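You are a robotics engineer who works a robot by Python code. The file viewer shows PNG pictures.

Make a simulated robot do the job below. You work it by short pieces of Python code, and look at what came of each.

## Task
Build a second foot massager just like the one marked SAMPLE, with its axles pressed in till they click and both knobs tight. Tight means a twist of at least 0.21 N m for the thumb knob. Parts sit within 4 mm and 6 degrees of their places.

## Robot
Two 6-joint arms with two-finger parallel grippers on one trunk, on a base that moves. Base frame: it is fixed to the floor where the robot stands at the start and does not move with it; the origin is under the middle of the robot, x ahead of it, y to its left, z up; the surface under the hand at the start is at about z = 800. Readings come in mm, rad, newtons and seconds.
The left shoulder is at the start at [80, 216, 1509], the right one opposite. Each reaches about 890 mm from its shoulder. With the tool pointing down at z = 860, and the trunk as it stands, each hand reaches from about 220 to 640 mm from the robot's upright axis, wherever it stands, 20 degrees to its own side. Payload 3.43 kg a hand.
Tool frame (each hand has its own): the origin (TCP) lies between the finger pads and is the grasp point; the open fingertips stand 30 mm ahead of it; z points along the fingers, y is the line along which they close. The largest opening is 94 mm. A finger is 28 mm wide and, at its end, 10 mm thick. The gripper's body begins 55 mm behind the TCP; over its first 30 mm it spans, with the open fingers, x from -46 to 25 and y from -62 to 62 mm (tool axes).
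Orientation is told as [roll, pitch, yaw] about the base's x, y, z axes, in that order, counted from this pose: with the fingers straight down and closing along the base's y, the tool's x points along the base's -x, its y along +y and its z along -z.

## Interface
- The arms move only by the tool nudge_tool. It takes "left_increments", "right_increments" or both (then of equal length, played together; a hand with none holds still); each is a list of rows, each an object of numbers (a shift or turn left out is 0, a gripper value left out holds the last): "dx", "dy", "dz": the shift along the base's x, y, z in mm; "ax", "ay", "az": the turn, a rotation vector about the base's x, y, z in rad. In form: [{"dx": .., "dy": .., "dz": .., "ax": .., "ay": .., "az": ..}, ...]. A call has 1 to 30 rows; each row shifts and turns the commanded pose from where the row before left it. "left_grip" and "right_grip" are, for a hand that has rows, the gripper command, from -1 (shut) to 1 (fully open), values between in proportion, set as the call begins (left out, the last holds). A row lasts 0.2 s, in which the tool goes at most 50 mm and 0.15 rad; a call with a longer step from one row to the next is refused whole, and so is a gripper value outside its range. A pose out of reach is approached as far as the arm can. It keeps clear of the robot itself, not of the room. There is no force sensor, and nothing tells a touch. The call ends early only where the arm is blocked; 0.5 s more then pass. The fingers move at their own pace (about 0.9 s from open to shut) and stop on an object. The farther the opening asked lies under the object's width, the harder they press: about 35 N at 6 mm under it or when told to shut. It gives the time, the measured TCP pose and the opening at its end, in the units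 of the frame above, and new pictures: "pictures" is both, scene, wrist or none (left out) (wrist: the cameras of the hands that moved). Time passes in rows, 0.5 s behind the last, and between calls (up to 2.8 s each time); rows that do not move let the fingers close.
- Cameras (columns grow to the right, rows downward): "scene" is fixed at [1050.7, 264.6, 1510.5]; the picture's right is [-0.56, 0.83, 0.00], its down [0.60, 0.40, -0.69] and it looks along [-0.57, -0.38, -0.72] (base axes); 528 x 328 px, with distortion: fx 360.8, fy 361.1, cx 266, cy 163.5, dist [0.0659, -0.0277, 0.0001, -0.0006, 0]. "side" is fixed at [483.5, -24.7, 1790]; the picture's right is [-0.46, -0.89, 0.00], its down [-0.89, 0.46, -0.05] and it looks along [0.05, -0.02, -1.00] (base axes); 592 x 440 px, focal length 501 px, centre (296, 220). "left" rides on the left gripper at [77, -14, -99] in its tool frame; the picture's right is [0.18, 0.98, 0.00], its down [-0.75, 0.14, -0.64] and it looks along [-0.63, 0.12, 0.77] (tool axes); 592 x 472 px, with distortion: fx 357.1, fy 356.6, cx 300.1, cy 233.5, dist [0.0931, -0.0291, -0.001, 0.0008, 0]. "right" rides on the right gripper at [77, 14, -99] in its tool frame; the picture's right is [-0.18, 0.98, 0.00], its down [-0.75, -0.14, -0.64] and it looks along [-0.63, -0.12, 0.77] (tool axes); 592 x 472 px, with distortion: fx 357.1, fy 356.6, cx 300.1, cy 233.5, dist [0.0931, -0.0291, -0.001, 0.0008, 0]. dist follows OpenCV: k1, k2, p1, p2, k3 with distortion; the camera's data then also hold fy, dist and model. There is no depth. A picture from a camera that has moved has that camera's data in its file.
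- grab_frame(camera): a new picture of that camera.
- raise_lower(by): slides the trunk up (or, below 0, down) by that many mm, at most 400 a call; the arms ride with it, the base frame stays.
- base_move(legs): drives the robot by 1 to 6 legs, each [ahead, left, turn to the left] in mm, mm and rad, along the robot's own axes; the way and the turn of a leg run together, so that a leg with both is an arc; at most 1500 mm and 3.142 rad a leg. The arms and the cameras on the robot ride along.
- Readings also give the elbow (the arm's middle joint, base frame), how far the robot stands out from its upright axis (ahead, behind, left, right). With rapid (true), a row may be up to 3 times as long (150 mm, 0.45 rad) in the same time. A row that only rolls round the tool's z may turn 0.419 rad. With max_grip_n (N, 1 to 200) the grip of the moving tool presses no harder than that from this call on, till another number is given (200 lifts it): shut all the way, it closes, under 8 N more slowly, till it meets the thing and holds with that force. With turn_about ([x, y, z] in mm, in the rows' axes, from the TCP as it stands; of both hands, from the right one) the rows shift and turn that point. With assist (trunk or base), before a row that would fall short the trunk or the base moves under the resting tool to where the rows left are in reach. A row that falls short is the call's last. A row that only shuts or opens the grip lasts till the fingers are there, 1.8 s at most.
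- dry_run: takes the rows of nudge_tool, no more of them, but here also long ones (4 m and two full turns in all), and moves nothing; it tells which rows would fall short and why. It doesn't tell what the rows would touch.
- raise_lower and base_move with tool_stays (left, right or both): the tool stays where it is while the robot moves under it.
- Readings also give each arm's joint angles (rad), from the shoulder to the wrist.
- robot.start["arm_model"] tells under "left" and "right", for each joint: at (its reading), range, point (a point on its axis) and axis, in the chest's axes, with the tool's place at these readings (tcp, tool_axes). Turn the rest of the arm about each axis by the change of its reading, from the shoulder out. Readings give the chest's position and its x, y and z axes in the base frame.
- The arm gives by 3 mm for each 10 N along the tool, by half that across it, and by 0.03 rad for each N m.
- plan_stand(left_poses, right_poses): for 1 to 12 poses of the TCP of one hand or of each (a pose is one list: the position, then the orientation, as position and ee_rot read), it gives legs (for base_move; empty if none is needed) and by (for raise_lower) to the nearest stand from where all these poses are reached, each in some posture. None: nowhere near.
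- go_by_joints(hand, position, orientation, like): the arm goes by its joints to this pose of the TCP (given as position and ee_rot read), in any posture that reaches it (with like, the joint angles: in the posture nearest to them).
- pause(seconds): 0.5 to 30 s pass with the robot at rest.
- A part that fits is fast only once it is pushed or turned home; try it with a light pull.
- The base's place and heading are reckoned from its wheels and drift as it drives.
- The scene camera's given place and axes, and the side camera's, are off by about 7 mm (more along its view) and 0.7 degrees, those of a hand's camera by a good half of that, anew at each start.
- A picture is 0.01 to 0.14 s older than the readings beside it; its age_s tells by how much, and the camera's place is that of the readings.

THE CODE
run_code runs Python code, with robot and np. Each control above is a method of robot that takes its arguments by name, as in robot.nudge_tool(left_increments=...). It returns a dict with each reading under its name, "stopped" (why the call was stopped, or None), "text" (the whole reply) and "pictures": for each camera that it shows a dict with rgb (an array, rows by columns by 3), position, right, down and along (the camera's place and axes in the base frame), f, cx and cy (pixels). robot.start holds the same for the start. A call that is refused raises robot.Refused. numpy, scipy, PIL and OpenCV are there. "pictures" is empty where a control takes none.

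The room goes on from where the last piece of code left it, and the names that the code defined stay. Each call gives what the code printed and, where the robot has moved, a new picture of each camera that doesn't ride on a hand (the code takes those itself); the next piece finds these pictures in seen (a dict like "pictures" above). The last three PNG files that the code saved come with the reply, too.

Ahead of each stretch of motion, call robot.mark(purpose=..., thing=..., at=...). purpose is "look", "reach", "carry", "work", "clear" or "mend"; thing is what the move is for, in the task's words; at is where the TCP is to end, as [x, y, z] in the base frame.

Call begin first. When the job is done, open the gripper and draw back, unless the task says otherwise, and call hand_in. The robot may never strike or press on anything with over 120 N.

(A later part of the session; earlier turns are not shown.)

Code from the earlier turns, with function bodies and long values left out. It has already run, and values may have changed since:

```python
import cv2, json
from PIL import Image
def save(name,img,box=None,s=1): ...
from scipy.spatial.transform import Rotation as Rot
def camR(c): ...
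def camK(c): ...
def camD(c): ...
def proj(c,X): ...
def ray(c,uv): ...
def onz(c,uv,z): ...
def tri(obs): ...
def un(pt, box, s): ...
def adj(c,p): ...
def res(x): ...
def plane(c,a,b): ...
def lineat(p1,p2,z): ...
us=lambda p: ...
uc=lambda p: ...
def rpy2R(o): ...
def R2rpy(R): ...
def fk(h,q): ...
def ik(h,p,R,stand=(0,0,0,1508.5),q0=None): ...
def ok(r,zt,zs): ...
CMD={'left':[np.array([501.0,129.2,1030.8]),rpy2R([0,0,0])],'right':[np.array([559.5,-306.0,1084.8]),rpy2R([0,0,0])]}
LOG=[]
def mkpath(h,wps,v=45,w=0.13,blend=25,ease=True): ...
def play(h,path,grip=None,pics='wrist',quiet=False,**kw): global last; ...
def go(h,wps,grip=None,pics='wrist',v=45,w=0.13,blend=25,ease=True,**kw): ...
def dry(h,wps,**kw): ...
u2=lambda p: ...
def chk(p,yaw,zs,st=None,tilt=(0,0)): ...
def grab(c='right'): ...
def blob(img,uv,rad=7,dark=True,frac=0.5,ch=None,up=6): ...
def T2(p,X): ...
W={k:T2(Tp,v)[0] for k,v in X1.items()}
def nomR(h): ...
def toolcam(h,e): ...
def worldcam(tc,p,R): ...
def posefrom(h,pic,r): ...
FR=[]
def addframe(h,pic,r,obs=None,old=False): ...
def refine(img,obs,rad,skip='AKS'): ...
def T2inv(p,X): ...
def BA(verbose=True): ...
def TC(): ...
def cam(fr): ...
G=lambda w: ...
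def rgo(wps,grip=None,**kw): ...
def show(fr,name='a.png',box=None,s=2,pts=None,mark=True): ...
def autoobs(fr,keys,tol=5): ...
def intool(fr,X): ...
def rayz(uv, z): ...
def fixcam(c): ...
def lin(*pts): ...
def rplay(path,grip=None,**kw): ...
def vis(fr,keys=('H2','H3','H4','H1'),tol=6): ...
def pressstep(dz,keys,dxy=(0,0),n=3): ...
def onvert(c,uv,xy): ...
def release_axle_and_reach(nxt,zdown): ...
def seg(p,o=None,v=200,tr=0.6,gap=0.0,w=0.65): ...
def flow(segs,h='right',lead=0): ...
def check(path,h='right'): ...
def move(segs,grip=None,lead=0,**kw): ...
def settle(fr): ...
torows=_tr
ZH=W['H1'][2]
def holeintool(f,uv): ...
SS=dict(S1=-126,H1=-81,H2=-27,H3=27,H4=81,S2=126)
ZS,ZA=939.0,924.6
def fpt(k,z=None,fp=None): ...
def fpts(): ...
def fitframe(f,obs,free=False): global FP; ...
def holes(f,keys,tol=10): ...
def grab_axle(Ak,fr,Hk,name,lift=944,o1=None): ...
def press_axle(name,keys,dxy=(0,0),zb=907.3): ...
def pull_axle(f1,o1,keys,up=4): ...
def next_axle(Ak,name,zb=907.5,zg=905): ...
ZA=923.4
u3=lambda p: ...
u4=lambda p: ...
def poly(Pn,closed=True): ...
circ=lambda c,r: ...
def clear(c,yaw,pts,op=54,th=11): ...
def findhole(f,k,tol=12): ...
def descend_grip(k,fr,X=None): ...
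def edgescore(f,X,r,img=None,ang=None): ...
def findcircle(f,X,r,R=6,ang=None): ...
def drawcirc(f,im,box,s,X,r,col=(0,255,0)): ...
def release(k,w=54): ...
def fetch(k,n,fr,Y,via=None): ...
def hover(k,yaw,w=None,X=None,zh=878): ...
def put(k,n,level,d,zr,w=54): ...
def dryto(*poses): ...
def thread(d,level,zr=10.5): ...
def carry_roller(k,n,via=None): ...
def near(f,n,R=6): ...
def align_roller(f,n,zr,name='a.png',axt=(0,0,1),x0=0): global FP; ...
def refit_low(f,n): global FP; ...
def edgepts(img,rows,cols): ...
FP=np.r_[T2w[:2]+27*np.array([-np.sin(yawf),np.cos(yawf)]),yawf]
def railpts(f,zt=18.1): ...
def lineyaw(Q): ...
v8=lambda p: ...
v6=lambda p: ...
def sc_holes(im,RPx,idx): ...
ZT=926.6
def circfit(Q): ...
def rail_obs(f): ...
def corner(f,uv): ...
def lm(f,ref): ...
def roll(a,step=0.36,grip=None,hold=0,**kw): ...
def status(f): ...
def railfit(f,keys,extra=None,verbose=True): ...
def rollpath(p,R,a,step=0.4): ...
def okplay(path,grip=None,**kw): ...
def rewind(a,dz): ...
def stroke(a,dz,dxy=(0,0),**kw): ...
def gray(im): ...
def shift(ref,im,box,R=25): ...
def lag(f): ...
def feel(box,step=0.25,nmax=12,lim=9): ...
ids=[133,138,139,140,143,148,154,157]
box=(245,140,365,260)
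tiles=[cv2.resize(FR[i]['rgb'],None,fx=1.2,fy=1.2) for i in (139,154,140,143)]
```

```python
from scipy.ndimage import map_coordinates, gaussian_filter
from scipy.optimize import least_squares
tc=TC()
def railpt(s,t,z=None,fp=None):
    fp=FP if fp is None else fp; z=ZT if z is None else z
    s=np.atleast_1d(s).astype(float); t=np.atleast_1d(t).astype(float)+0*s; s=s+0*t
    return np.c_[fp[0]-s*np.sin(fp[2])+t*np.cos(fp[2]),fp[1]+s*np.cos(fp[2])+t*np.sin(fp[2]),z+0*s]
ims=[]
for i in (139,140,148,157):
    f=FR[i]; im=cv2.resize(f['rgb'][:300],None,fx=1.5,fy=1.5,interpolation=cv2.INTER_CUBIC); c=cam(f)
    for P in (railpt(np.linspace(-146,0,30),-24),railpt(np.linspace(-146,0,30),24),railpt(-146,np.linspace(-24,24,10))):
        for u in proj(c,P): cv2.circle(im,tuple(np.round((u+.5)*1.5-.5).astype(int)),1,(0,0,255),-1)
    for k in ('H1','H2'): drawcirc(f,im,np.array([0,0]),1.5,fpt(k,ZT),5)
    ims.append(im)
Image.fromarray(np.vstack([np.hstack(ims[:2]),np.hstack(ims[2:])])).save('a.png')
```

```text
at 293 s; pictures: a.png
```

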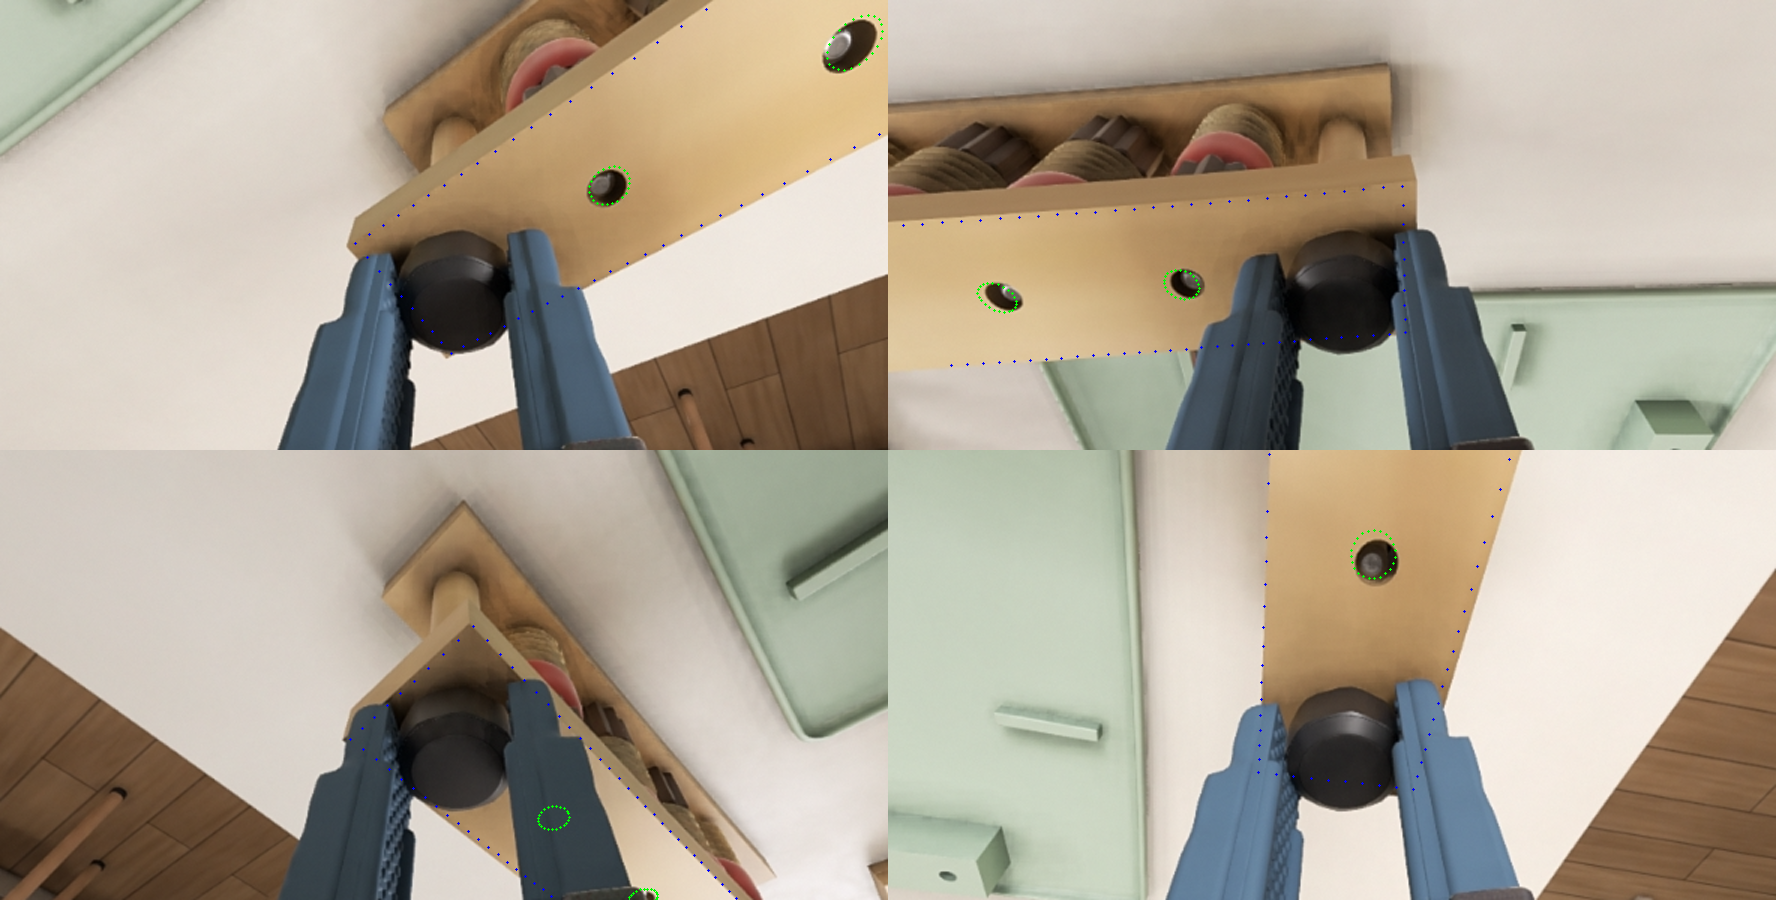

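```python
MASK=np.zeros((472,592),np.uint8)
cv2.fillPoly(MASK,[np.array([(226,160),(268,160),(285,148),(335,146),(375,146),(400,185),(440,290),(592,280),(592,472),(0,472),(0,345),(160,315),(205,205)])],1)
def camx(f,x): return worldcam(tc,f['p0']+x[:3],Rot.from_rotvec(x[3:6]).as_matrix()@f['R0'])
def railmodel(f,end,HW=25,HL=148,RH=4.75):
    c=cam(f); out=[]; sg=-1 if end=='S1' else 1
    ex=np.array([np.cos(FP[2]),np.sin(FP[2]),0]); ey=np.array([-np.sin(FP[2]),np.cos(FP[2]),0])
    s=sg*np.arange(HL-3,0,-2.5)
    for t in (-HW,HW):
        out.append((railpt(s,t),ey,'w',np.sign(t)*ex))
        if (c['position']-railpt(0,t)[0])@ex*np.sign(t)>15: out.append((railpt(s,t,ZT-18),ey,'w',np.sign(t)*ex))
    t=np.arange(-HW+3,HW-2,2.); out.append((railpt(sg*HL,t),ex,'l',sg*ey))
    if (c['position']-railpt(sg*HL,0)[0])@ey*sg>15: out.append((railpt(sg*HL,t,ZT-18),ex,'l',sg*ey))
    P=[];T=[];K=[];N=[]
    for p,d,k,n in out: P+=list(p);T+=[d]*len(p);K+=[k]*len(p);N+=[n]*len(p)
    for k in (('H1','H2') if sg<0 else ('H4','H3')):
        for a in np.linspace(0,6.283,24,endpoint=False):
            n=np.array([np.cos(a),np.sin(a),0]); P.append(fpt(k,ZT)+RH*n); T.append([-n[1],n[0],0]); K.append('h'); N.append(n)
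    return np.array(P),np.array(T),np.array(K),np.array(N)
def edges(img,c,P,T,R,mask=MASK,thr=3):
    u=proj(c,P); t=proj(c,P+0.2*T)-u; t/=np.linalg.norm(t,axis=1)[:,None]; n=np.c_[-t[:,1],t[:,0]]
    ok=((P-c['position'])@c['along']/np.linalg.norm(P-c['position'],axis=1)>0.68)&(u[:,0]>8)&(u[:,0]<584)&(u[:,1]>8)&(u[:,1]<464)
    if mask is not None: ok[ok]&=mask[u[ok,1].astype(int),u[ok,0].astype(int)]==0
    o=np.arange(-R,R+.01,.25); S=u[:,None]+o[None,:,None]*n[:,None]
    v=lambda Q:np.stack([map_coordinates(img[...,k],[Q[...,1],Q[...,0]],order=1,mode='nearest') for k in range(3)],-1)
    g=np.linalg.norm(sum(v(S+.5*n[:,None]+j*t[:,None])-v(S-.5*n[:,None]+j*t[:,None]) for j in (-1,0,1))/3,axis=-1)
    j=g.argmax(1); ok&=(j>0)&(j<len(o)-1)&(g.max(1)>thr)
    w=np.clip(g-0.6*g.max(1)[:,None],0,None)*(abs(o[None]-o[j][:,None])<1.5); off=(w*o).sum(1)/(w.sum(1)+1e-9)
    return u+off[:,None]*n,n,ok
def smooth(f): return np.stack([gaussian_filter(f['rgb'][...,k].astype(np.float32),0.6) for k in range(3)],-1)
def fitrail(f,end='S1',dims=(25,148,4.75)):
    img=smooth(f); P,T,K,N=railmodel(f,end,*dims); x=np.zeros(6)
    for R in (6,4,2.5,2):
        e,n,ok=edges(img,camx(f,x),P,T,R)
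        fn=lambda x:np.r_[((proj(camx(f,x),P[ok])-e[ok])*n[ok]).sum(1),x[:3]/2*.3,x[3:5]/.0007*.3,x[5]/.02*.3]
        s=least_squares(fn,x,loss='soft_l1',f_scale=.4,x_scale=[1,1,1,.001,.001,.001]); x=s.x
    f['fit']=(x,P[ok],K[ok],N[ok],e[ok],n[ok]); return x,np.median(abs(s.fun)),ok.sum()
ids=[i for i in range(137,158) if FR[i]['w']<35]
for i in ids:
    x,r,n=fitrail(FR[i]); print(i,round(R2rpy(FR[i]['R0'])[2],2),(FR[i]['p0']+x[:3]).round(2),(x[3:]*1000).round(1),round(r,2),n)
```

```text
137 2.55 [ 779.33 -126.66  965.24] [-0.1 -0.2 -2.3] 0.07 144
138 2.55 [ 779.27 -126.66  965.25] [ 0.1  0.1 -0.8] 0.06 147
139 -0.45 [ 778.78 -126.02  964.6 ] [-0.4 -0.2 -1.6] 0.12 146
140 -3.1 [ 779.5  -126.36  964.  ] [-0.3 -0.5  1.1] 0.09 186
142 -2.3 [ 778.85 -126.72  961.62] [ 0.  -0.7  0.3] 0.12 111
143 -3.1 [ 778.65 -126.49  961.27] [-0.3 -0.8 -0.1] 0.1 181
145 1.7 [ 778.82 -127.91  961.52] [-0.1  0.  -1.3] 0.07 45
146 1.45 [ 778.56 -127.73  961.09] [-0.   0.  -2.1] 0.06 47
147 1.2 [ 778.24 -127.53  960.89] [-0.   0.  -1.5] 0.03 49
148 0.95 [ 778.11 -127.1   960.15] [-0.2 -0.1 -0.4] 0.05 98
149 0.7 [ 777.85 -126.97  960.61] [ 0.1 -0.4  0.4] 0.05 146
150 0.45 [ 777.71 -126.64  960.54] [ 0.1 -0.2  0.3] 0.06 152
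151 0.2 [ 777.63 -126.44  960.55] [-0.   0.5 -1.9] 0.09 171
152 -0.05 [ 777.63 -126.12  960.45] [-0.2  0.4 -1.6] 0.09 174
153 -0.3 [ 777.74 -125.83  960.51] [-0.2 -0.  -1.8] 0.07 156
154 -0.55 [ 777.9  -125.45  960.58] [-0.   0.2 -0.7] 0.08 127
155 -0.8 [ 786.38 -126.31  958.54] [  0.2 165.2  -3.6] 0.14 87
156 -1.05 [ 779.36 -126.01  958.05] [-0.  -0.3 -1.4] 0.17 61
157 -1.3 [ 778.74 -125.15  960.4 ] [ 0.  -0.1  0.4] 0.11 61
at 293 s; pictures: none, as the robot has not moved
```

```python
def knobtop(f,end='S1',r0=12.0,z0=None,verbose=False):
    c=camx(f,f['fit'][0]); img=np.stack([gaussian_filter((f['rgb'][...,k].astype(np.float32)/255)**.5*255,0.7) for k in range(3)],-1)
    a=np.linspace(0,6.283,72,endpoint=False); U=np.c_[np.cos(a),np.sin(a),0*a]; T=np.c_[-np.sin(a),np.cos(a),0*a]
    X0=fpt(end,0)
    # start: pixel of the top's centre
    d=ray(c,np.array([[304.5,208.5]]))[0]; 
    z=z0 or (f['p0'][2]+f['fit'][0][2]-16.8); X=c['position']+d*(z-c['position'][2])/d[2]; y=np.r_[X[:2],r0]
    for R in (3.5,2.5,2):
        P=np.r_[y[:2],z]+y[2]*U; e,n,ok=edges(img,c,P,T,R,None,1.0)
        ok&=(e[:,1]<214)
        s=least_squares(lambda y:np.r_[((proj(c,np.r_[y[:2],z]+y[2]*U[ok])-e[ok])*n[ok]).sum(1),(y[2]-r0)*10],y,loss='cauchy',f_scale=.4); y=s.x
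    X=np.r_[y[:2],z]; d=X-c['position']; t=((X0-c['position'])[:2]@d[:2])/(d[:2]@d[:2]); Q=c['position']+t*d
    return Q,proj(c,X)[0],np.median(abs(s.fun)),np.cross(d[:2]/np.linalg.norm(d[:2]),(Q-X0)[:2])
ang={137:0,138:0,139:3,140:5.65,142:10.35,143:11.15}; ang.update({145+i:11.85+.25*i for i in range(13)})
for i in ids:
    if i in (145,146,147,155,156): continue
    Q,u,r,lat=knobtop(FR[i]); print(i,ang[i],'top z',Q[2].round(2),'px',u.round(2),round(r,2),'lat',round(float(lat),2),'tool z',round(FR[i]['p0'][2]+FR[i]['fit'][0][2]-Q[2],2))
```

```text
137 0 top z 948.05 px [305.16 209.83] 0.33 lat 1.77 tool z 17.19
138 0 top z 948.17 px [305.18 209.96] 0.28 lat 1.79 tool z 17.08
139 3 top z 948.17 px [304.94 210.95] 0.26 lat -0.85 tool z 16.42
140 5.65 top z 947.43 px [305.21 209.13] 0.31 lat 1.56 tool z 16.57
142 10.35 top z 947.84 px [303.28 210.47] 0.2 lat 0.13 tool z 13.79
143 11.15 top z 946.6 px [303.15 210.31] 0.18 lat 0.92 tool z 14.67
148 12.6 top z 940.48 px [305.44 210.11] 0.6 lat 0.5 tool z 19.67
149 12.85 top z 943.54 px [305.47 214.18] 0.37 lat 0.14 tool z 17.08
150 13.1 top z 943.71 px [305.35 214.29] 0.25 lat -0.18 tool z 16.83
151 13.35 top z 943.2 px [305.71 213.14] 0.31 lat -0.41 tool z 17.35
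152 13.6 top z 943.62 px [305.71 213.4 ] 0.26 lat -0.62 tool z 16.82
153 13.85 top z 941.58 px [305.43 209.62] 0.28 lat -0.88 tool z 18.94
154 14.1 top z 940.65 px [304.91 207.6 ] 0.65 lat -1.06 tool z 19.93
157 14.85 top z 945.01 px [306.06 212.14] 0.29 lat -0.36 tool z 15.39
at 293 s; pictures: none, as the robot has not moved
```

```python
def avg(ids): return np.mean([(FR[i]['rgb'].astype(np.float32)/255)**.5*255 for i in ids],0)
A1=avg([134,135,136,137,138,139,140]); A3=avg(range(145,158))
box=(255,140,355,250); s=7; out=[]
for A,x0,zt in ((A1,-0.35,17.3),(A3,-1.3,15.65)):
    im=A[box[1]:box[3],box[0]:box[2]]; im=np.clip((im-60)*2,0,255).astype(np.uint8); im=cv2.resize(im,None,fx=s,fy=s,interpolation=cv2.INTER_CUBIC)
    a=np.linspace(0,6.283,48,endpoint=False)
    for r,z,col in ((12,zt,(0,255,0)),(15.5,zt+4,(255,255,0)),(15.5,zt+16,(255,0,0))):
        for u in (proj(tc,np.c_[x0+r*np.cos(a),r*np.sin(a),z+0*a])-box[:2]+.5)*s-.5: cv2.circle(im,tuple(np.round(u).astype(int)),1,col,-1)
    out.append(im)
Image.fromarray(np.hstack(out)).save('a.png')
```

```text
at 293 s; pictures: a.png
```

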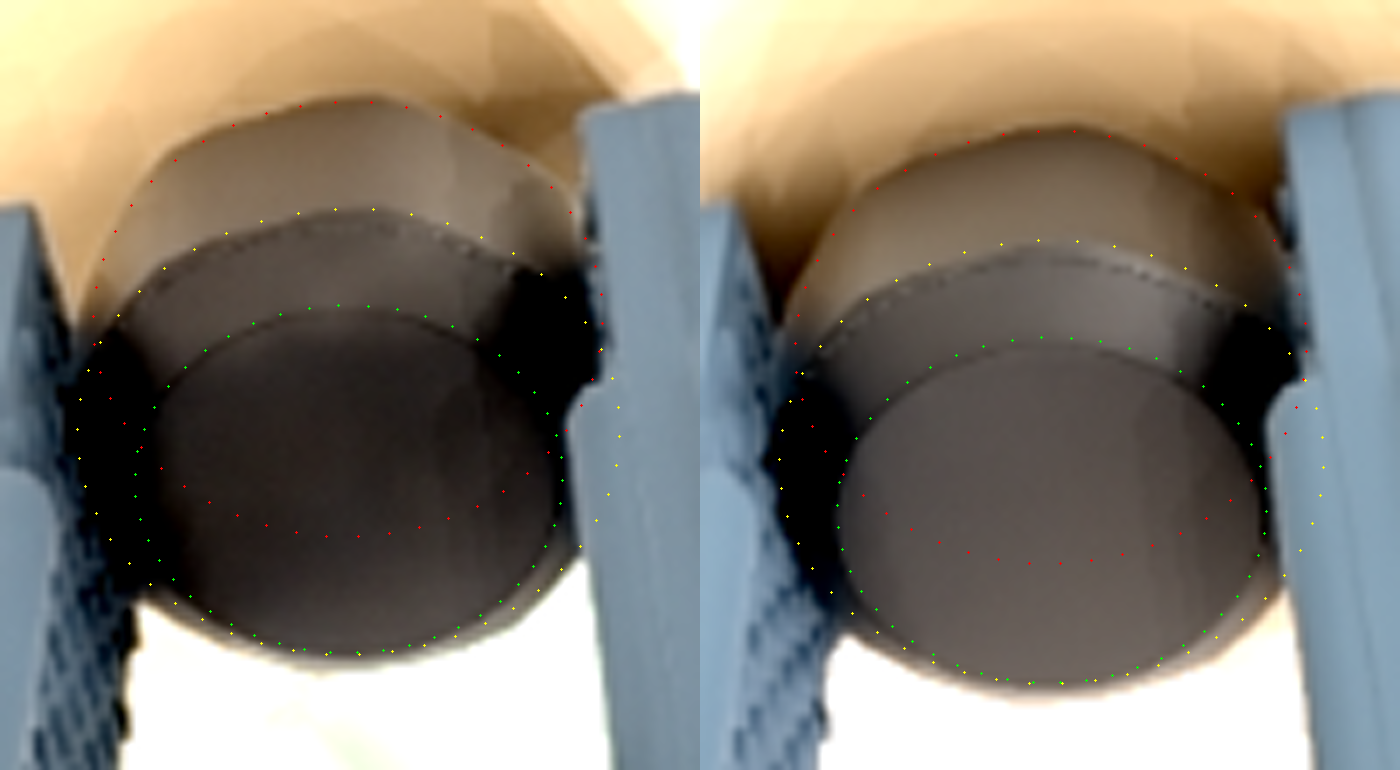

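```python
robot.mark(purpose='work',thing='thumb knob 1: screw it down',at=[779.5,-127,959.5])
ref_side=grab('side')['rgb']
f=roll(-1.8); status(f)
print('far end',shift(ref_side,grab('side')['rgb'],(125,112,175,160)))
assert lag(f)<9
f=rewind(5.498,3.0); status(f)
show(f,'a.png',(200,100,420,300),4,mark=False)
```

```text
t 295.1 n 7 cmd [ 778.61 -128.3   960.18] err [ 1.29  1.2  -0.98] roterr mrad [-0.    0.    2.43] w 30.1 chest z 1383.9 
   p [ 780.74 -127.23  959.51] p-cmd [ 2.14  1.07 -0.68] rot err [-0.28  0.23  2.09] yaw -3.102 j7 2.845 w 30.1 chest [-0.0007, 0.0002, 1.0]
far end (array([-0.01, -0.  ]), np.float32(0.99674034))
t 299.0 n 18 cmd [ 778.61 -128.3   963.18] err [ 1.29  1.5  -4.28] roterr mrad [1.31 2.88 1.43] w 44.3 chest z 1385.9 
   p [ 780.23 -126.24  959.54] p-cmd [ 1.63  2.06 -3.64] rot err [0.85 2.77 2.19] yaw 2.396 j7 -2.653 w 44.3 chest [0.0002, 0.0001, 1.0]
at 299 s; pictures: scene, side, a.png
```

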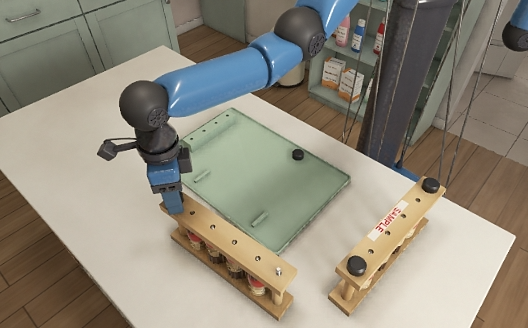

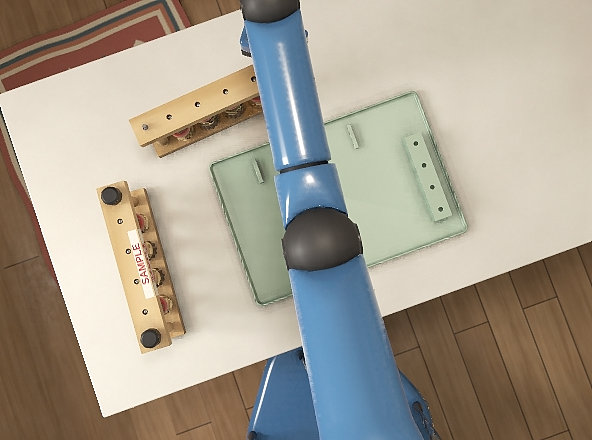

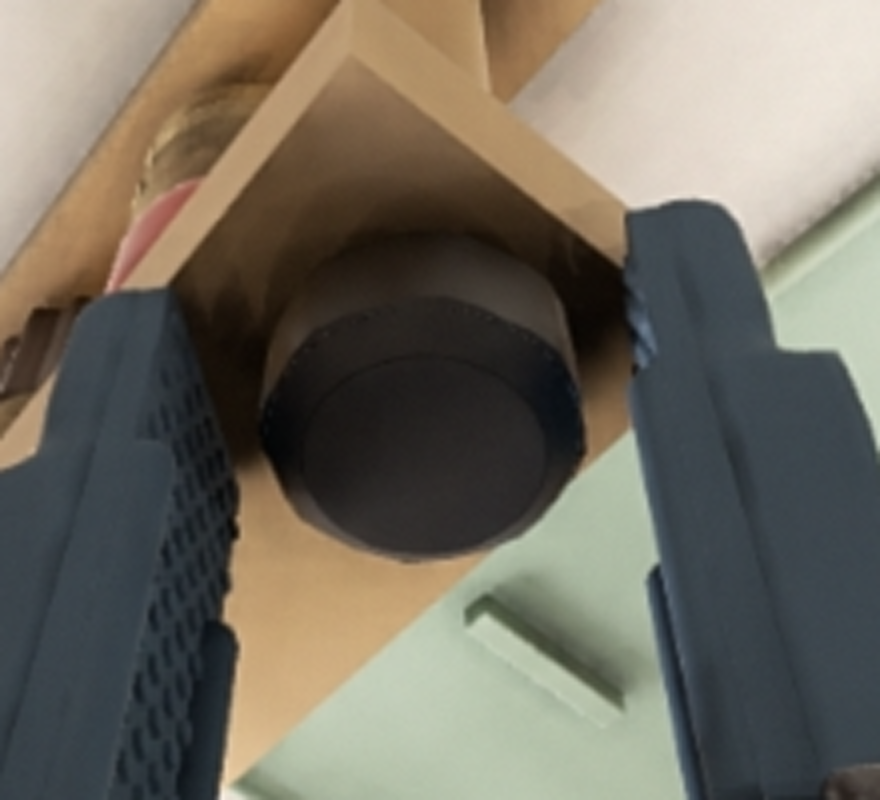

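```python
AX={'S1':np.array([779.05,-126.4])}
def knobfit(f,end='S1',z0=944.5,name=None,box=(250,135,360,255),s=6):
    """height of the knob's top, with its axis on the stud's axis"""
    c=camx(f,f['fit'][0]); img=np.stack([gaussian_filter((f['rgb'][...,k].astype(np.float32)/255)**.5*255,0.6) for k in range(3)],-1)
    a=np.linspace(0,6.283,90,endpoint=False); U=np.c_[np.cos(a),np.sin(a),0*a]; T=np.c_[-np.sin(a),np.cos(a),0*a]
    if name:
        im=np.clip((img[box[1]:box[3],box[0]:box[2]]-40)*2,0,255).astype(np.uint8); im=cv2.resize(im,None,fx=s,fy=s,interpolation=cv2.INTER_CUBIC)
        for r,z,col in ((11.7,z0,(0,255,0)),(15.5,z0-3.6,(255,255,0)),(15.5,z0-16,(255,0,0))):
            for u in (proj(c,np.r_[AX[end],z]+r*U[::2])-box[:2]+.5)*s-.5: cv2.circle(im,tuple(np.round(u).astype(int)),1,col,-1)
        return im
ims=[]
for f,z in ((FR[-2],944.3),(FR[-1],944.3)):
    x,r,n=fitrail(f); print((f['p0']+x[:3]).round(2),(x[3:]*1000).round(1),round(r,2),n); ims.append(knobfit(f,z0=z,name=1))
Image.fromarray(np.hstack(ims)).save('a.png')
```

```text
[ 780.12 -126.44  959.88] [-0.   0.2 -1.6] 0.09 181
[ 779.71 -126.59  958.95] [-0.2  0.1 -1.9] 0.06 102
at 299 s; pictures: a.png
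```

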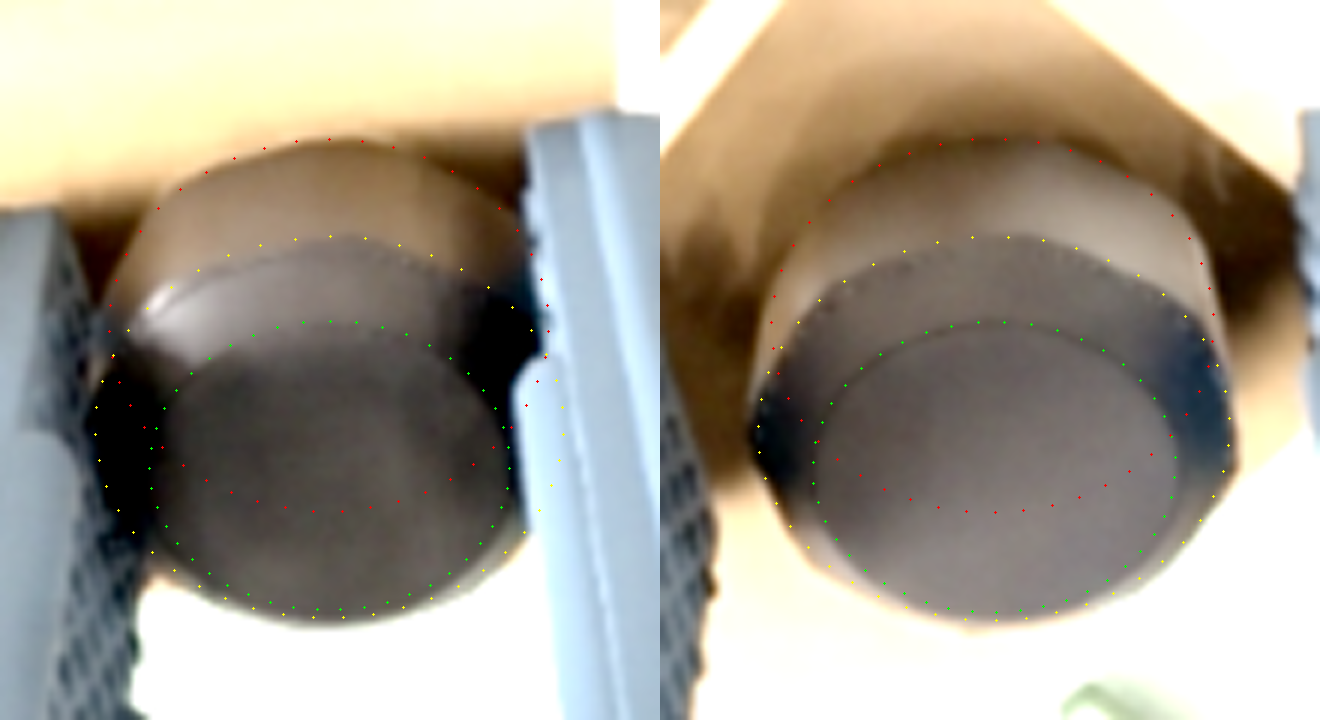

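```python
p,R=CMD['right']
f=rplay(lin(p+[-0.5,0,2.4])); 
f=stroke(2.6,3.6); status(f)
x,r,n=fitrail(f); print((f['p0']+x[:3]).round(2),(x[3:]*1000).round(1),round(r,2),n)
print('far end',shift(ref_side,grab('side')['rgb'],(125,112,175,160)))
Image.fromarray(knobfit(f,z0=944.0,name=1)).save('a.png')
```

```text
t 299.7 n 1 cmd [ 778.11 -128.3   965.58] err [ 1.29  2.1  -2.68] roterr mrad [ 1.99  3.61 -1.57] w 44.3 chest z 1385.9 
t 303.5 n 14 cmd [ 778.11 -128.3   961.98] err [ 2.39 -0.3  -0.38] roterr mrad [-1.83 -8.81  4.43] w 30.7 chest z 1384.5 
   p [ 779.5  -127.5   962.32] p-cmd [1.39 0.81 0.33] rot err [-1.51 -6.71  4.69] yaw -0.202 j7 -0.058 w 30.7 chest [-0.0003, 0.0002, 1.0]
[ 778.62 -126.04  962.3 ] [-0.2  2.3 -2.1] 0.09 168
far end (array([0.15, 0.08]), np.float32(0.9686426))
at 304 s; pictures: scene, side, a.png
```

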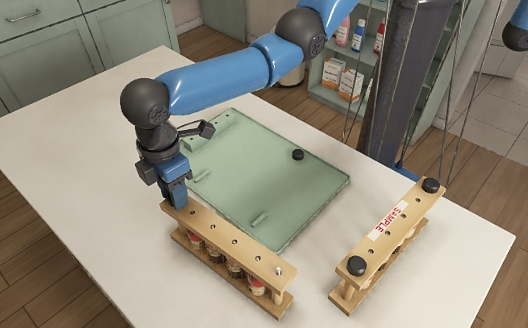

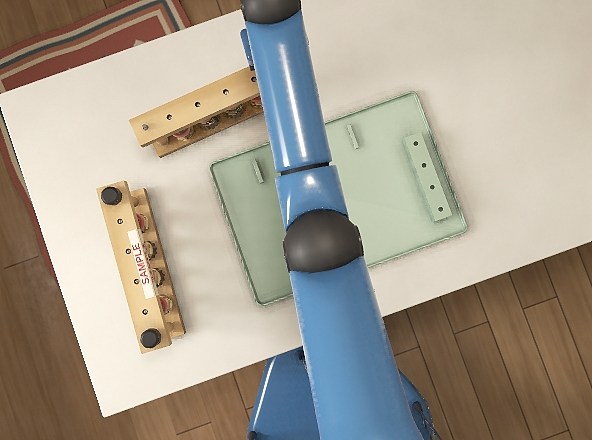

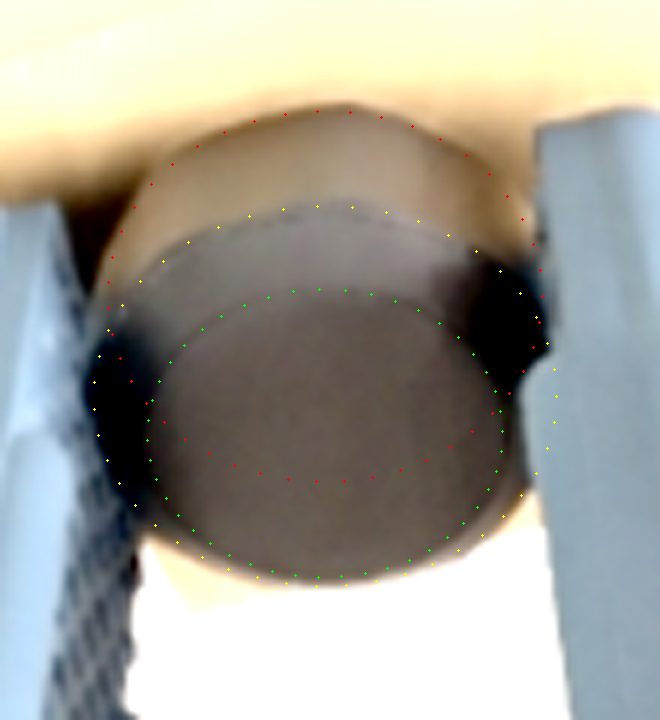

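```python
n0=len(FR); f=feel((125,112,175,160),step=0.26,nmax=11,lim=9)
for g in FR[n0:]:
    x,r,n=fitrail(g); print((g['p0']+x[:3]).round(2),(x[3:]*1000).round(1),round(r,2),n)
Image.fromarray(knobfit(f,z0=943.3,name=1)).save('a.png')
```

```text
turned 0.26 lag 2.3 z 961.4 w 30.7 far end shift [0.02 0.02] j1-j7 sum 0.8266
turned 0.52 lag 4.8 z 962.1 w 30.7 far end shift [-0.09 -0.07] j1-j7 sum 0.8236
turned 0.78 lag -0.9 z 962.0 w 30.7 far end shift [-0.1  -0.08] j1-j7 sum 0.8286
turned 1.04 lag 1.3 z 961.8 w 30.7 far end shift [-0.1  -0.08] j1-j7 sum 0.8286
turned 1.30 lag 4.2 z 961.8 w 30.7 far end shift [-0.1  -0.08] j1-j7 sum 0.8246
turned 1.56 lag 0.5 z 961.9 w 30.7 far end shift [-0.12 -0.09] j1-j7 sum 0.8266
turned 1.82 lag 0.9 z 961.9 w 30.7 far end shift [-0.07 -0.05] j1-j7 sum 0.8266
turned 2.08 lag 2.7 z 961.4 w 30.7 far end shift [-0.13 -0.07] j1-j7 sum 0.8256
turned 2.34 lag -2.9 z 962.1 w 30.7 far end shift [-0.13 -0.09] j1-j7 sum 0.8326
turned 2.60 lag 1.0 z 961.9 w 30.7 far end shift [-0.13 -0.07] j1-j7 sum 0.8266
turned 2.86 lag 2.0 z 962.0 w 30.7 far end shift [-0.14 -0.1 ] j1-j7 sum 0.8256
[ 778.67 -126.05  962.28] [-0.1  1.3  0.8] 0.1 137
[ 788.72 -128.01  960.06] [  0.1 196.9  -0.5] 0.11 84
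[ 780.67 -127.23  958.47] [-0.  -0.1  0.9] 0.06 62
[ 779.   -126.13  962.2 ] [-0.  -0.  -0.5] 0.08 61
[ 779.05 -126.05  962.15] [-0.  -0.   0.4] 0.11 62
[ 779.12 -126.13  961.73] [-0.   0.1  4.6] 0.15 63
[ 779.05 -126.25  961.82] [-0.1  0.   0.2] 0.16 95
[ 779.19 -126.22  961.9 ] [-0.1 -0.2  0.8] 0.13 111
[ 779.12 -126.34  961.73] [-0.1 -0.9 -0. ] 0.11 151
[ 779.08 -126.38  961.62] [-0.2 -0.1  1.3] 0.1 180
[ 779.06 -126.49  961.57] [-0.4 -0.4  1.5] 0.11 186
at 310 s; pictures: scene, side, a.png
```

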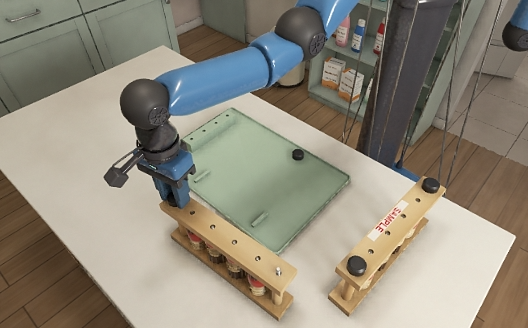

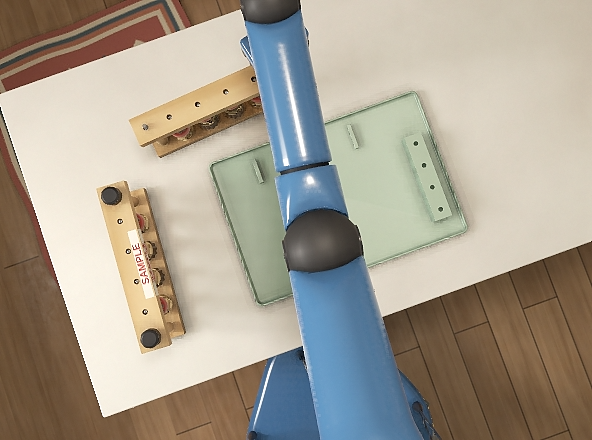

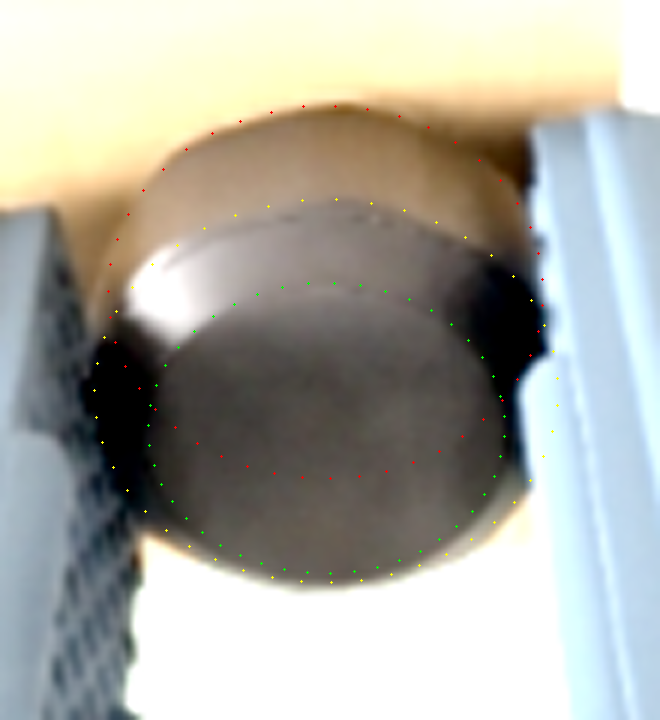

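```python
f=rewind(4.712,3.0); status(f)
x,r,n=fitrail(f); print((f['p0']+x[:3]).round(2),(x[3:]*1000).round(1),round(r,2),n)
Image.fromarray(knobfit(f,z0=943.3,name=1)).save('a.png')
```

```text
t 313.6 n 16 cmd [ 778.11 -128.3   964.98] err [ 3.39  1.2  -1.88] roterr mrad [-0.15  1.99  3.43] w 43.9 chest z 1384.1 
   p [ 780.41 -126.18  963.08] p-cmd [ 2.3   2.12 -1.9 ] rot err [-0.26  2.04  3.65] yaw 1.649 j7 -1.908 w 43.9 chest [0.0001, 0.0001, 1.0]
[ 778.98 -126.82  963.91] [ 0.1 -0.  -2.4] 0.1 46
at 314 s; pictures: scene, side, a.png
```

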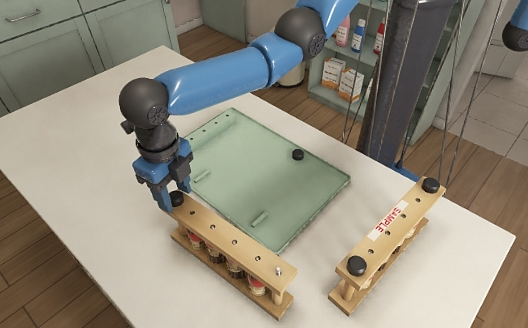

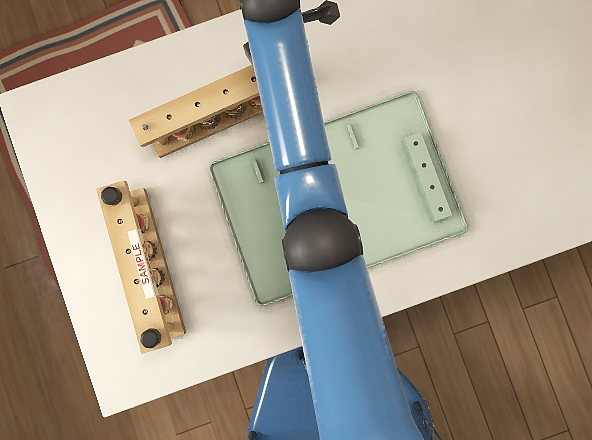

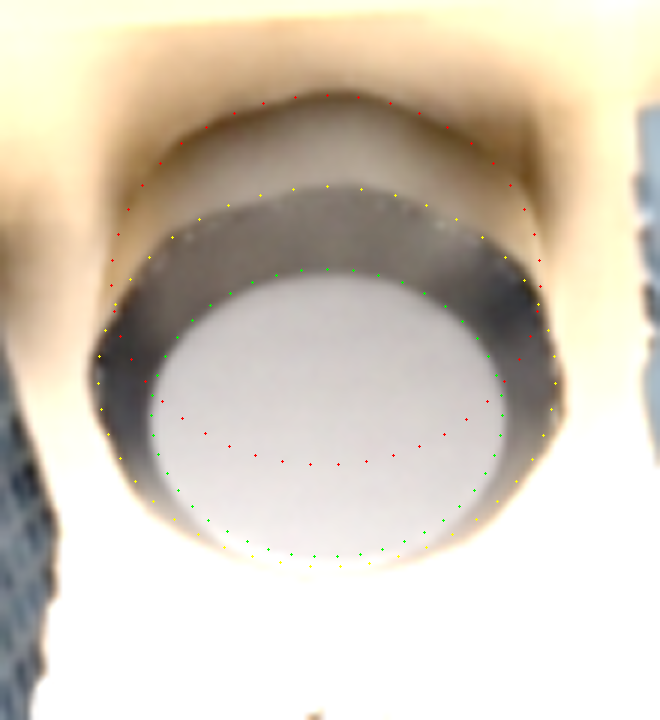

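```python
p,R=CMD['right']; q=p+[0,0,-2.0]; q2=p+[0,0,-4.0]
f=okplay([(q,R)]*4+[(q2,R)]+rollpath(q2,R,-0.6,0.36),grip=0); status(f)
print('far end',shift(ref_side,grab('side')['rgb'],(125,112,175,160)))
n0=len(FR)
if lag(f)<9: f=feel((125,112,175,160),step=0.25,nmax=16,lim=9)
for g in FR[n0:]:
    x,r,n=fitrail(g); print((g['p0']+x[:3]).round(2),(x[3:]*1000).round(1),round(r,2),n)
show(f,'a.png',None,2,mark=False)
```

```text
t 315.4 n 7 cmd [ 778.11 -128.3   960.98] err [ 1.29  0.7  -0.48] roterr mrad [1.87 1.23 3.43] w 30.8 chest z 1384.1 
   p [ 779.78 -127.07  960.62] p-cmd [ 1.67  1.23 -0.37] rot err [1.53 1.14 4.17] yaw 1.05 j7 -1.307 w 30.8 chest [-0.0002, 0.0004, 1.0]
far end (array([0.03, 0.01]), np.float32(0.99070936))
turned 0.25 lag 4.7 z 960.9 w 30.8 far end shift [-0.02 -0.  ] j1-j7 sum 0.8246
turned 0.50 lag 4.4 z 961.2 w 30.8 far end shift [-0.01  0.  ] j1-j7 sum 0.8266
turned 0.75 lag 3.9 z 961.8 w 30.8 far end shift [0.08 0.08] j1-j7 sum 0.8236
turned 1.00 lag 2.8 z 961.2 w 30.8 far end shift [0.01 0.02] j1-j7 sum 0.8256
turned 1.25 lag 4.5 z 961.9 w 30.8 far end shift [0.04 0.04] j1-j7 sum 0.8256
turned 1.50 lag 3.2 z 961.1 w 30.8 far end shift [0.01 0.02] j1-j7 sum 0.8266
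turned 1.75 lag 1.4 z 961.9 w 30.8 far end shift [0.01 0.02] j1-j7 sum 0.8256
turned 2.00 lag 0.8 z 961.5 w 30.8 far end shift [-0.01 -0.01] j1-j7 sum 0.8276
turned 2.25 lag 0.7 z 961.4 w 30.8 far end shift [-0.01  0.  ] j1-j7 sum 0.8266
turned 2.50 lag 6.6 z 960.4 w 30.8 far end shift [-0.01  0.  ] j1-j7 sum 0.8216
turned 2.75 lag 4.3 z 960.7 w 30.7 far end shift [-0.02  0.02] j1-j7 sum 0.8246
turned 3.00 lag 14.2 z 960.6 w 30.3 far end shift [-0.01 -0.  ] j1-j7 sum 0.8136
[ 778.76 -126.25  961.02] [ 0.   0.  -1.6] 0.05 144
[ 778.82 -126.23  960.82] [0.  0.2 0.4] 0.07 145
[ 778.69 -126.15  960.99] [0.  1.4 0.7] 0.09 171
[ 778.81 -126.18  960.78] [-0.3  1.  -0.2] 0.12 178
[ 778.75 -126.17  960.9 ] [-0.   0.4  1.5] 0.09 167
[ 778.73 -126.06  960.84] [-0.1  0.9  2.6] 0.14 136
[ 778.83 -126.09  960.84] [-0.   0.   3.2] 0.07 109
[ 781.19 -127.78  956.33] [-0.  -0.   4.5] 0.07 55
[ 779.02 -126.2   960.77] [ 0.  -0.1  4.9] 0.08 64
[ 779.08 -126.16  960.86] [-0.  -0.1  1.1] 0.07 59
[ 779.26 -124.85  960.46] [0.  0.  1.8] 0.09 61
[ 779.25 -125.73  960.07] [0.1 0.1 1.3] 0.19 67
at 322 s; pictures: scene, side, a.png
```

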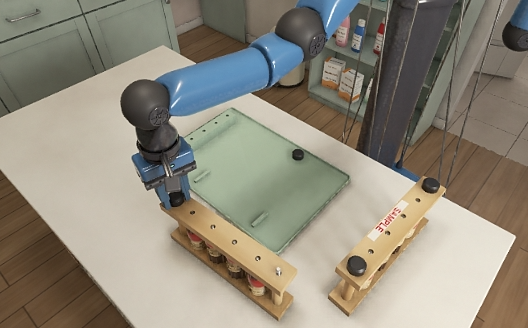

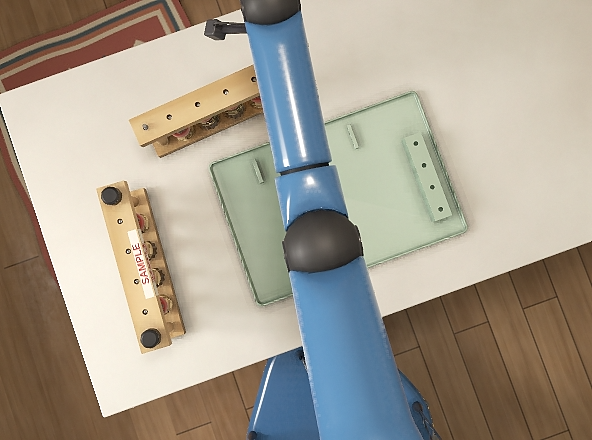

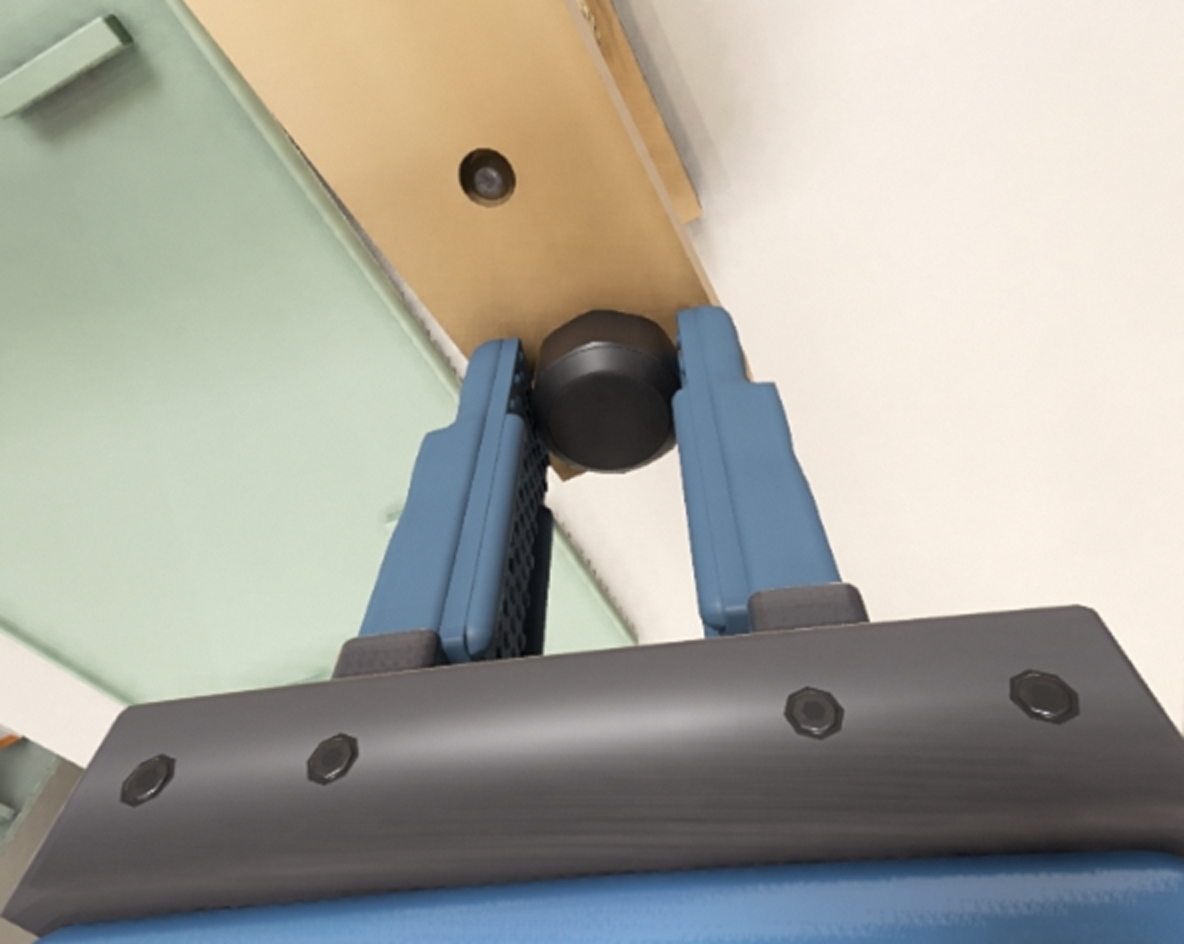

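```python
f0=FR[-1]
f=roll(-0.06); status(f); print('lag',lag(f),'sum',round(f['q'][0]+f['q'][6]+R2rpy(CMD['right'][1])[2],4))
print('far end',shift(ref_side,grab('side')['rgb'],(125,112,175,160)))
box=(245,140,365,260); tiles=[]
for g in FR[-5:]:
    im=(g['rgb'][box[1]:box[3],box[0]:box[2]].astype(np.float32)/255)**.55*255
    tiles.append(cv2.resize(im.astype(np.uint8),None,fx=3,fy=3,interpolation=cv2.INTER_CUBIC))
Image.fromarray(np.hstack(tiles)).save('a.png')
```

```text
t 322.6 n 1 cmd [ 778.11 -128.3   960.98] err [ 1.29  0.4  -1.28] roterr mrad [-0.35 -3.14 19.42] w 30.3 chest z 1384.7 
   p [ 779.71 -127.39  959.81] p-cmd [ 1.6   0.91 -1.17] rot err [-0.43 -2.25 20.07] yaw -1.994 j7 1.737 w 30.3 chest [0.0, 0.0002, 1.0]
lag 20.069363451933818 sum 0.8116
far end (array([0.01, 0.  ]), np.float32(0.990447))
at 323 s; pictures: scene, side, a.png
```

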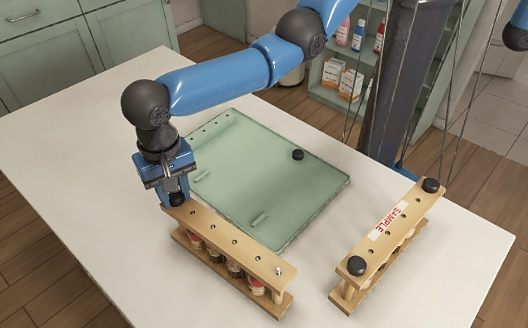

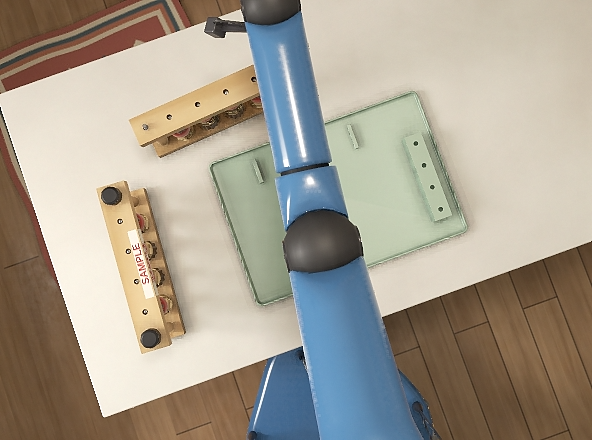

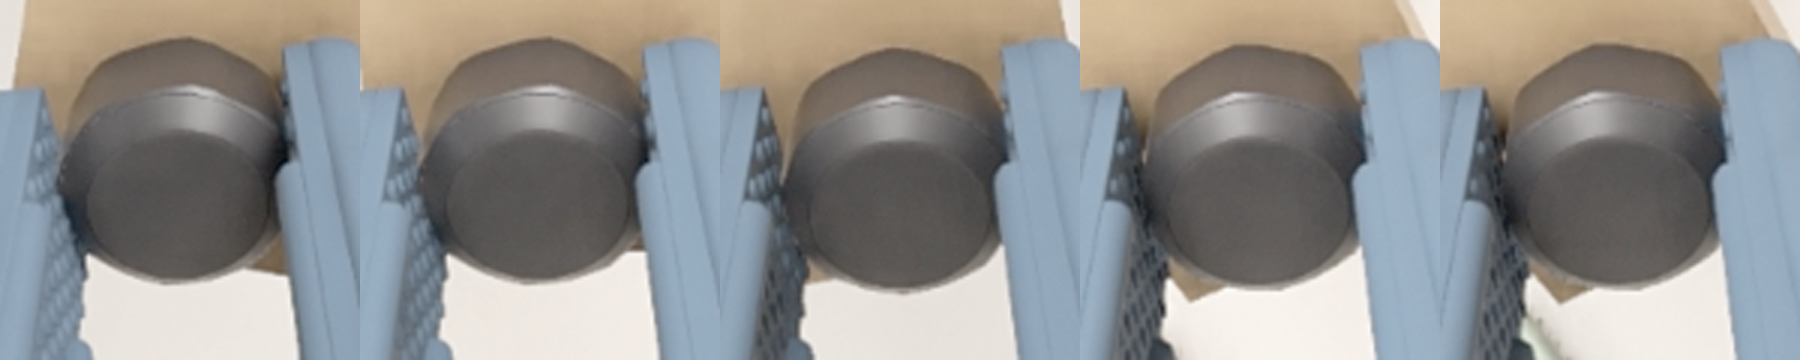

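```python
print(W['K2'], W.get('K1'))
def dry(*poses):
    path=[(np.array(p,float),rpy2R(o) if np.ndim(o)==1 else o) for p,o in poses]
    return robot.dry_run(right_increments=torows('right',path))['text']
pre=[((778,-128,990),[0,0,-1.99]),((690,-110,960),[0,0,-1.3]),((560,-80,900),[0,0,-0.5])]
for t in (0,0.04,0.08,0.12,0.16):
    x=427.9+17*np.sin(t)
    print(t,dry(*pre,((470,-52,875),[0,t/2,-0.18]),((x+8,-52,856),[0,t*.85,-0.18]),((x,-52,840),[0,t,-0.18]))[:600]); print()
print(robot.plan_stand(right_poses=[[428,-51,838,0,0,-0.18],[428,-51,865,0,0,-0.18],[790,125,960,0,0,2.3],[790,125,985,0,0,2.3]]))
```

```text
[427.93 -50.88 819.97] [ 412.23 -113.14  819.96]
0 right hand would fall short: row 5, 6 (row 5: the arm would meet the robot's body; short by 12.0 mm and 0.0 rad; no clear posture reaches the last pose from here; it does with the base 71.0 mm ahead and 71.0 to the left; it does with the tool turned by [-0.157, 0.209, 0.0] rad about the base axes; with assist the robot looks for a place from which the rows are in reach)

0.04 right hand would fall short: row 5, 6 (row 5: the arm would meet the robot's body; short by 5.0 mm and 0.0 rad; no clear posture reaches the last pose from here; it does with the base 71.0 mm ahead and 71.0 to the left; it does with the tool turned by [-0.157, 0.209, 0.0] rad about the base axes; with assist the robot looks for a place from which the rows are in reach)

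0.08 right hand would fall short: row 6 (row 6: the arm would meet the robot's body; short by 8.0 mm and 0.0 rad; the last pose is in reach with the trunk moved by -50.0 mm; with assist the robot looks for a place from which the rows are in reach)

0.12 every row is in reach

0.16 every row is in reach

{'stopped': None, 'text': 'legs: [[150.0, 75.0, 0.0]]\nby: 0.0', 'legs': [[150.0, 75.0, 0.0]], 'by': 0.0, 'pictures': {}}
at 323 s; pictures: scene, side
```

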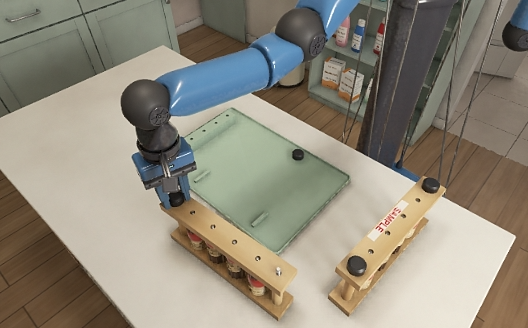

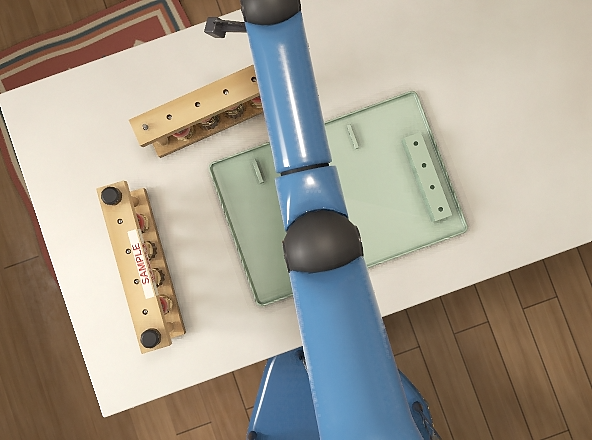

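```python
segs=[seg((778.1,-128.3,988),v=120,tr=0.4,gap=0.3),
      seg((680,-108,972),[0,0,-1.45],v=230,tr=0.6,gap=0),
      seg((590,-88,908),[0,0,-0.85],v=230,tr=0.6,gap=0),
      seg((461,-57,870),[0,0.08,-0.18],v=200,tr=0.6)]
path=flow(segs,lead=2)
for p,R in path: print(p.round(0),np.round(R2rpy(R),2))
print(robot.dry_run(right_increments=torows('right',path))['text'][:400])
```

```text
[ 778. -128.  961.] [ 0.    0.   -2.01]
[ 778. -128.  961.] [ 0.    0.   -2.01]
[ 778. -128.  967.] [ 0.    0.   -2.01]
[ 778. -128.  980.] [ 0.    0.   -2.01]
[ 772. -127.  987.] [ 0.    0.   -1.98]
[ 759. -124.  985.] [ 0.   0.  -1.9]
[ 739. -120.  982.] [ 0.    0.   -1.79]
[ 717. -116.  978.] [ 0.    0.   -1.66]
[ 695. -111.  973.] [ 0.    0.   -1.53]
[ 673. -106.  965.] [ 0.   0.  -1.4]
[ 653. -102.  953.] [ 0.    0.   -1.27]
[634. -98. 939.] [ 0.    0.   -1.14]
[615. -93. 926.] [-0.    0.   -1.01]
[594. -89. 913.] [-0.    0.   -0.89]
[571. -83. 903.] [-0.    0.01 -0.76]
[547. -78. 895.] [-0.01  0.03 -0.63]
[523. -72. 888.] [-0.01  0.04 -0.5 ]
[498. -66. 881.] [-0.01  0.06 -0.37]
[478. -61. 875.] [-0.    0.07 -0.27]
[466. -58. 871.] [-0.    0.08 -0.2 ]
[461. -57. 870.] [ 0.    0.08 -0.18]
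every row is in reach
at 323 s; pictures: scene, side
```

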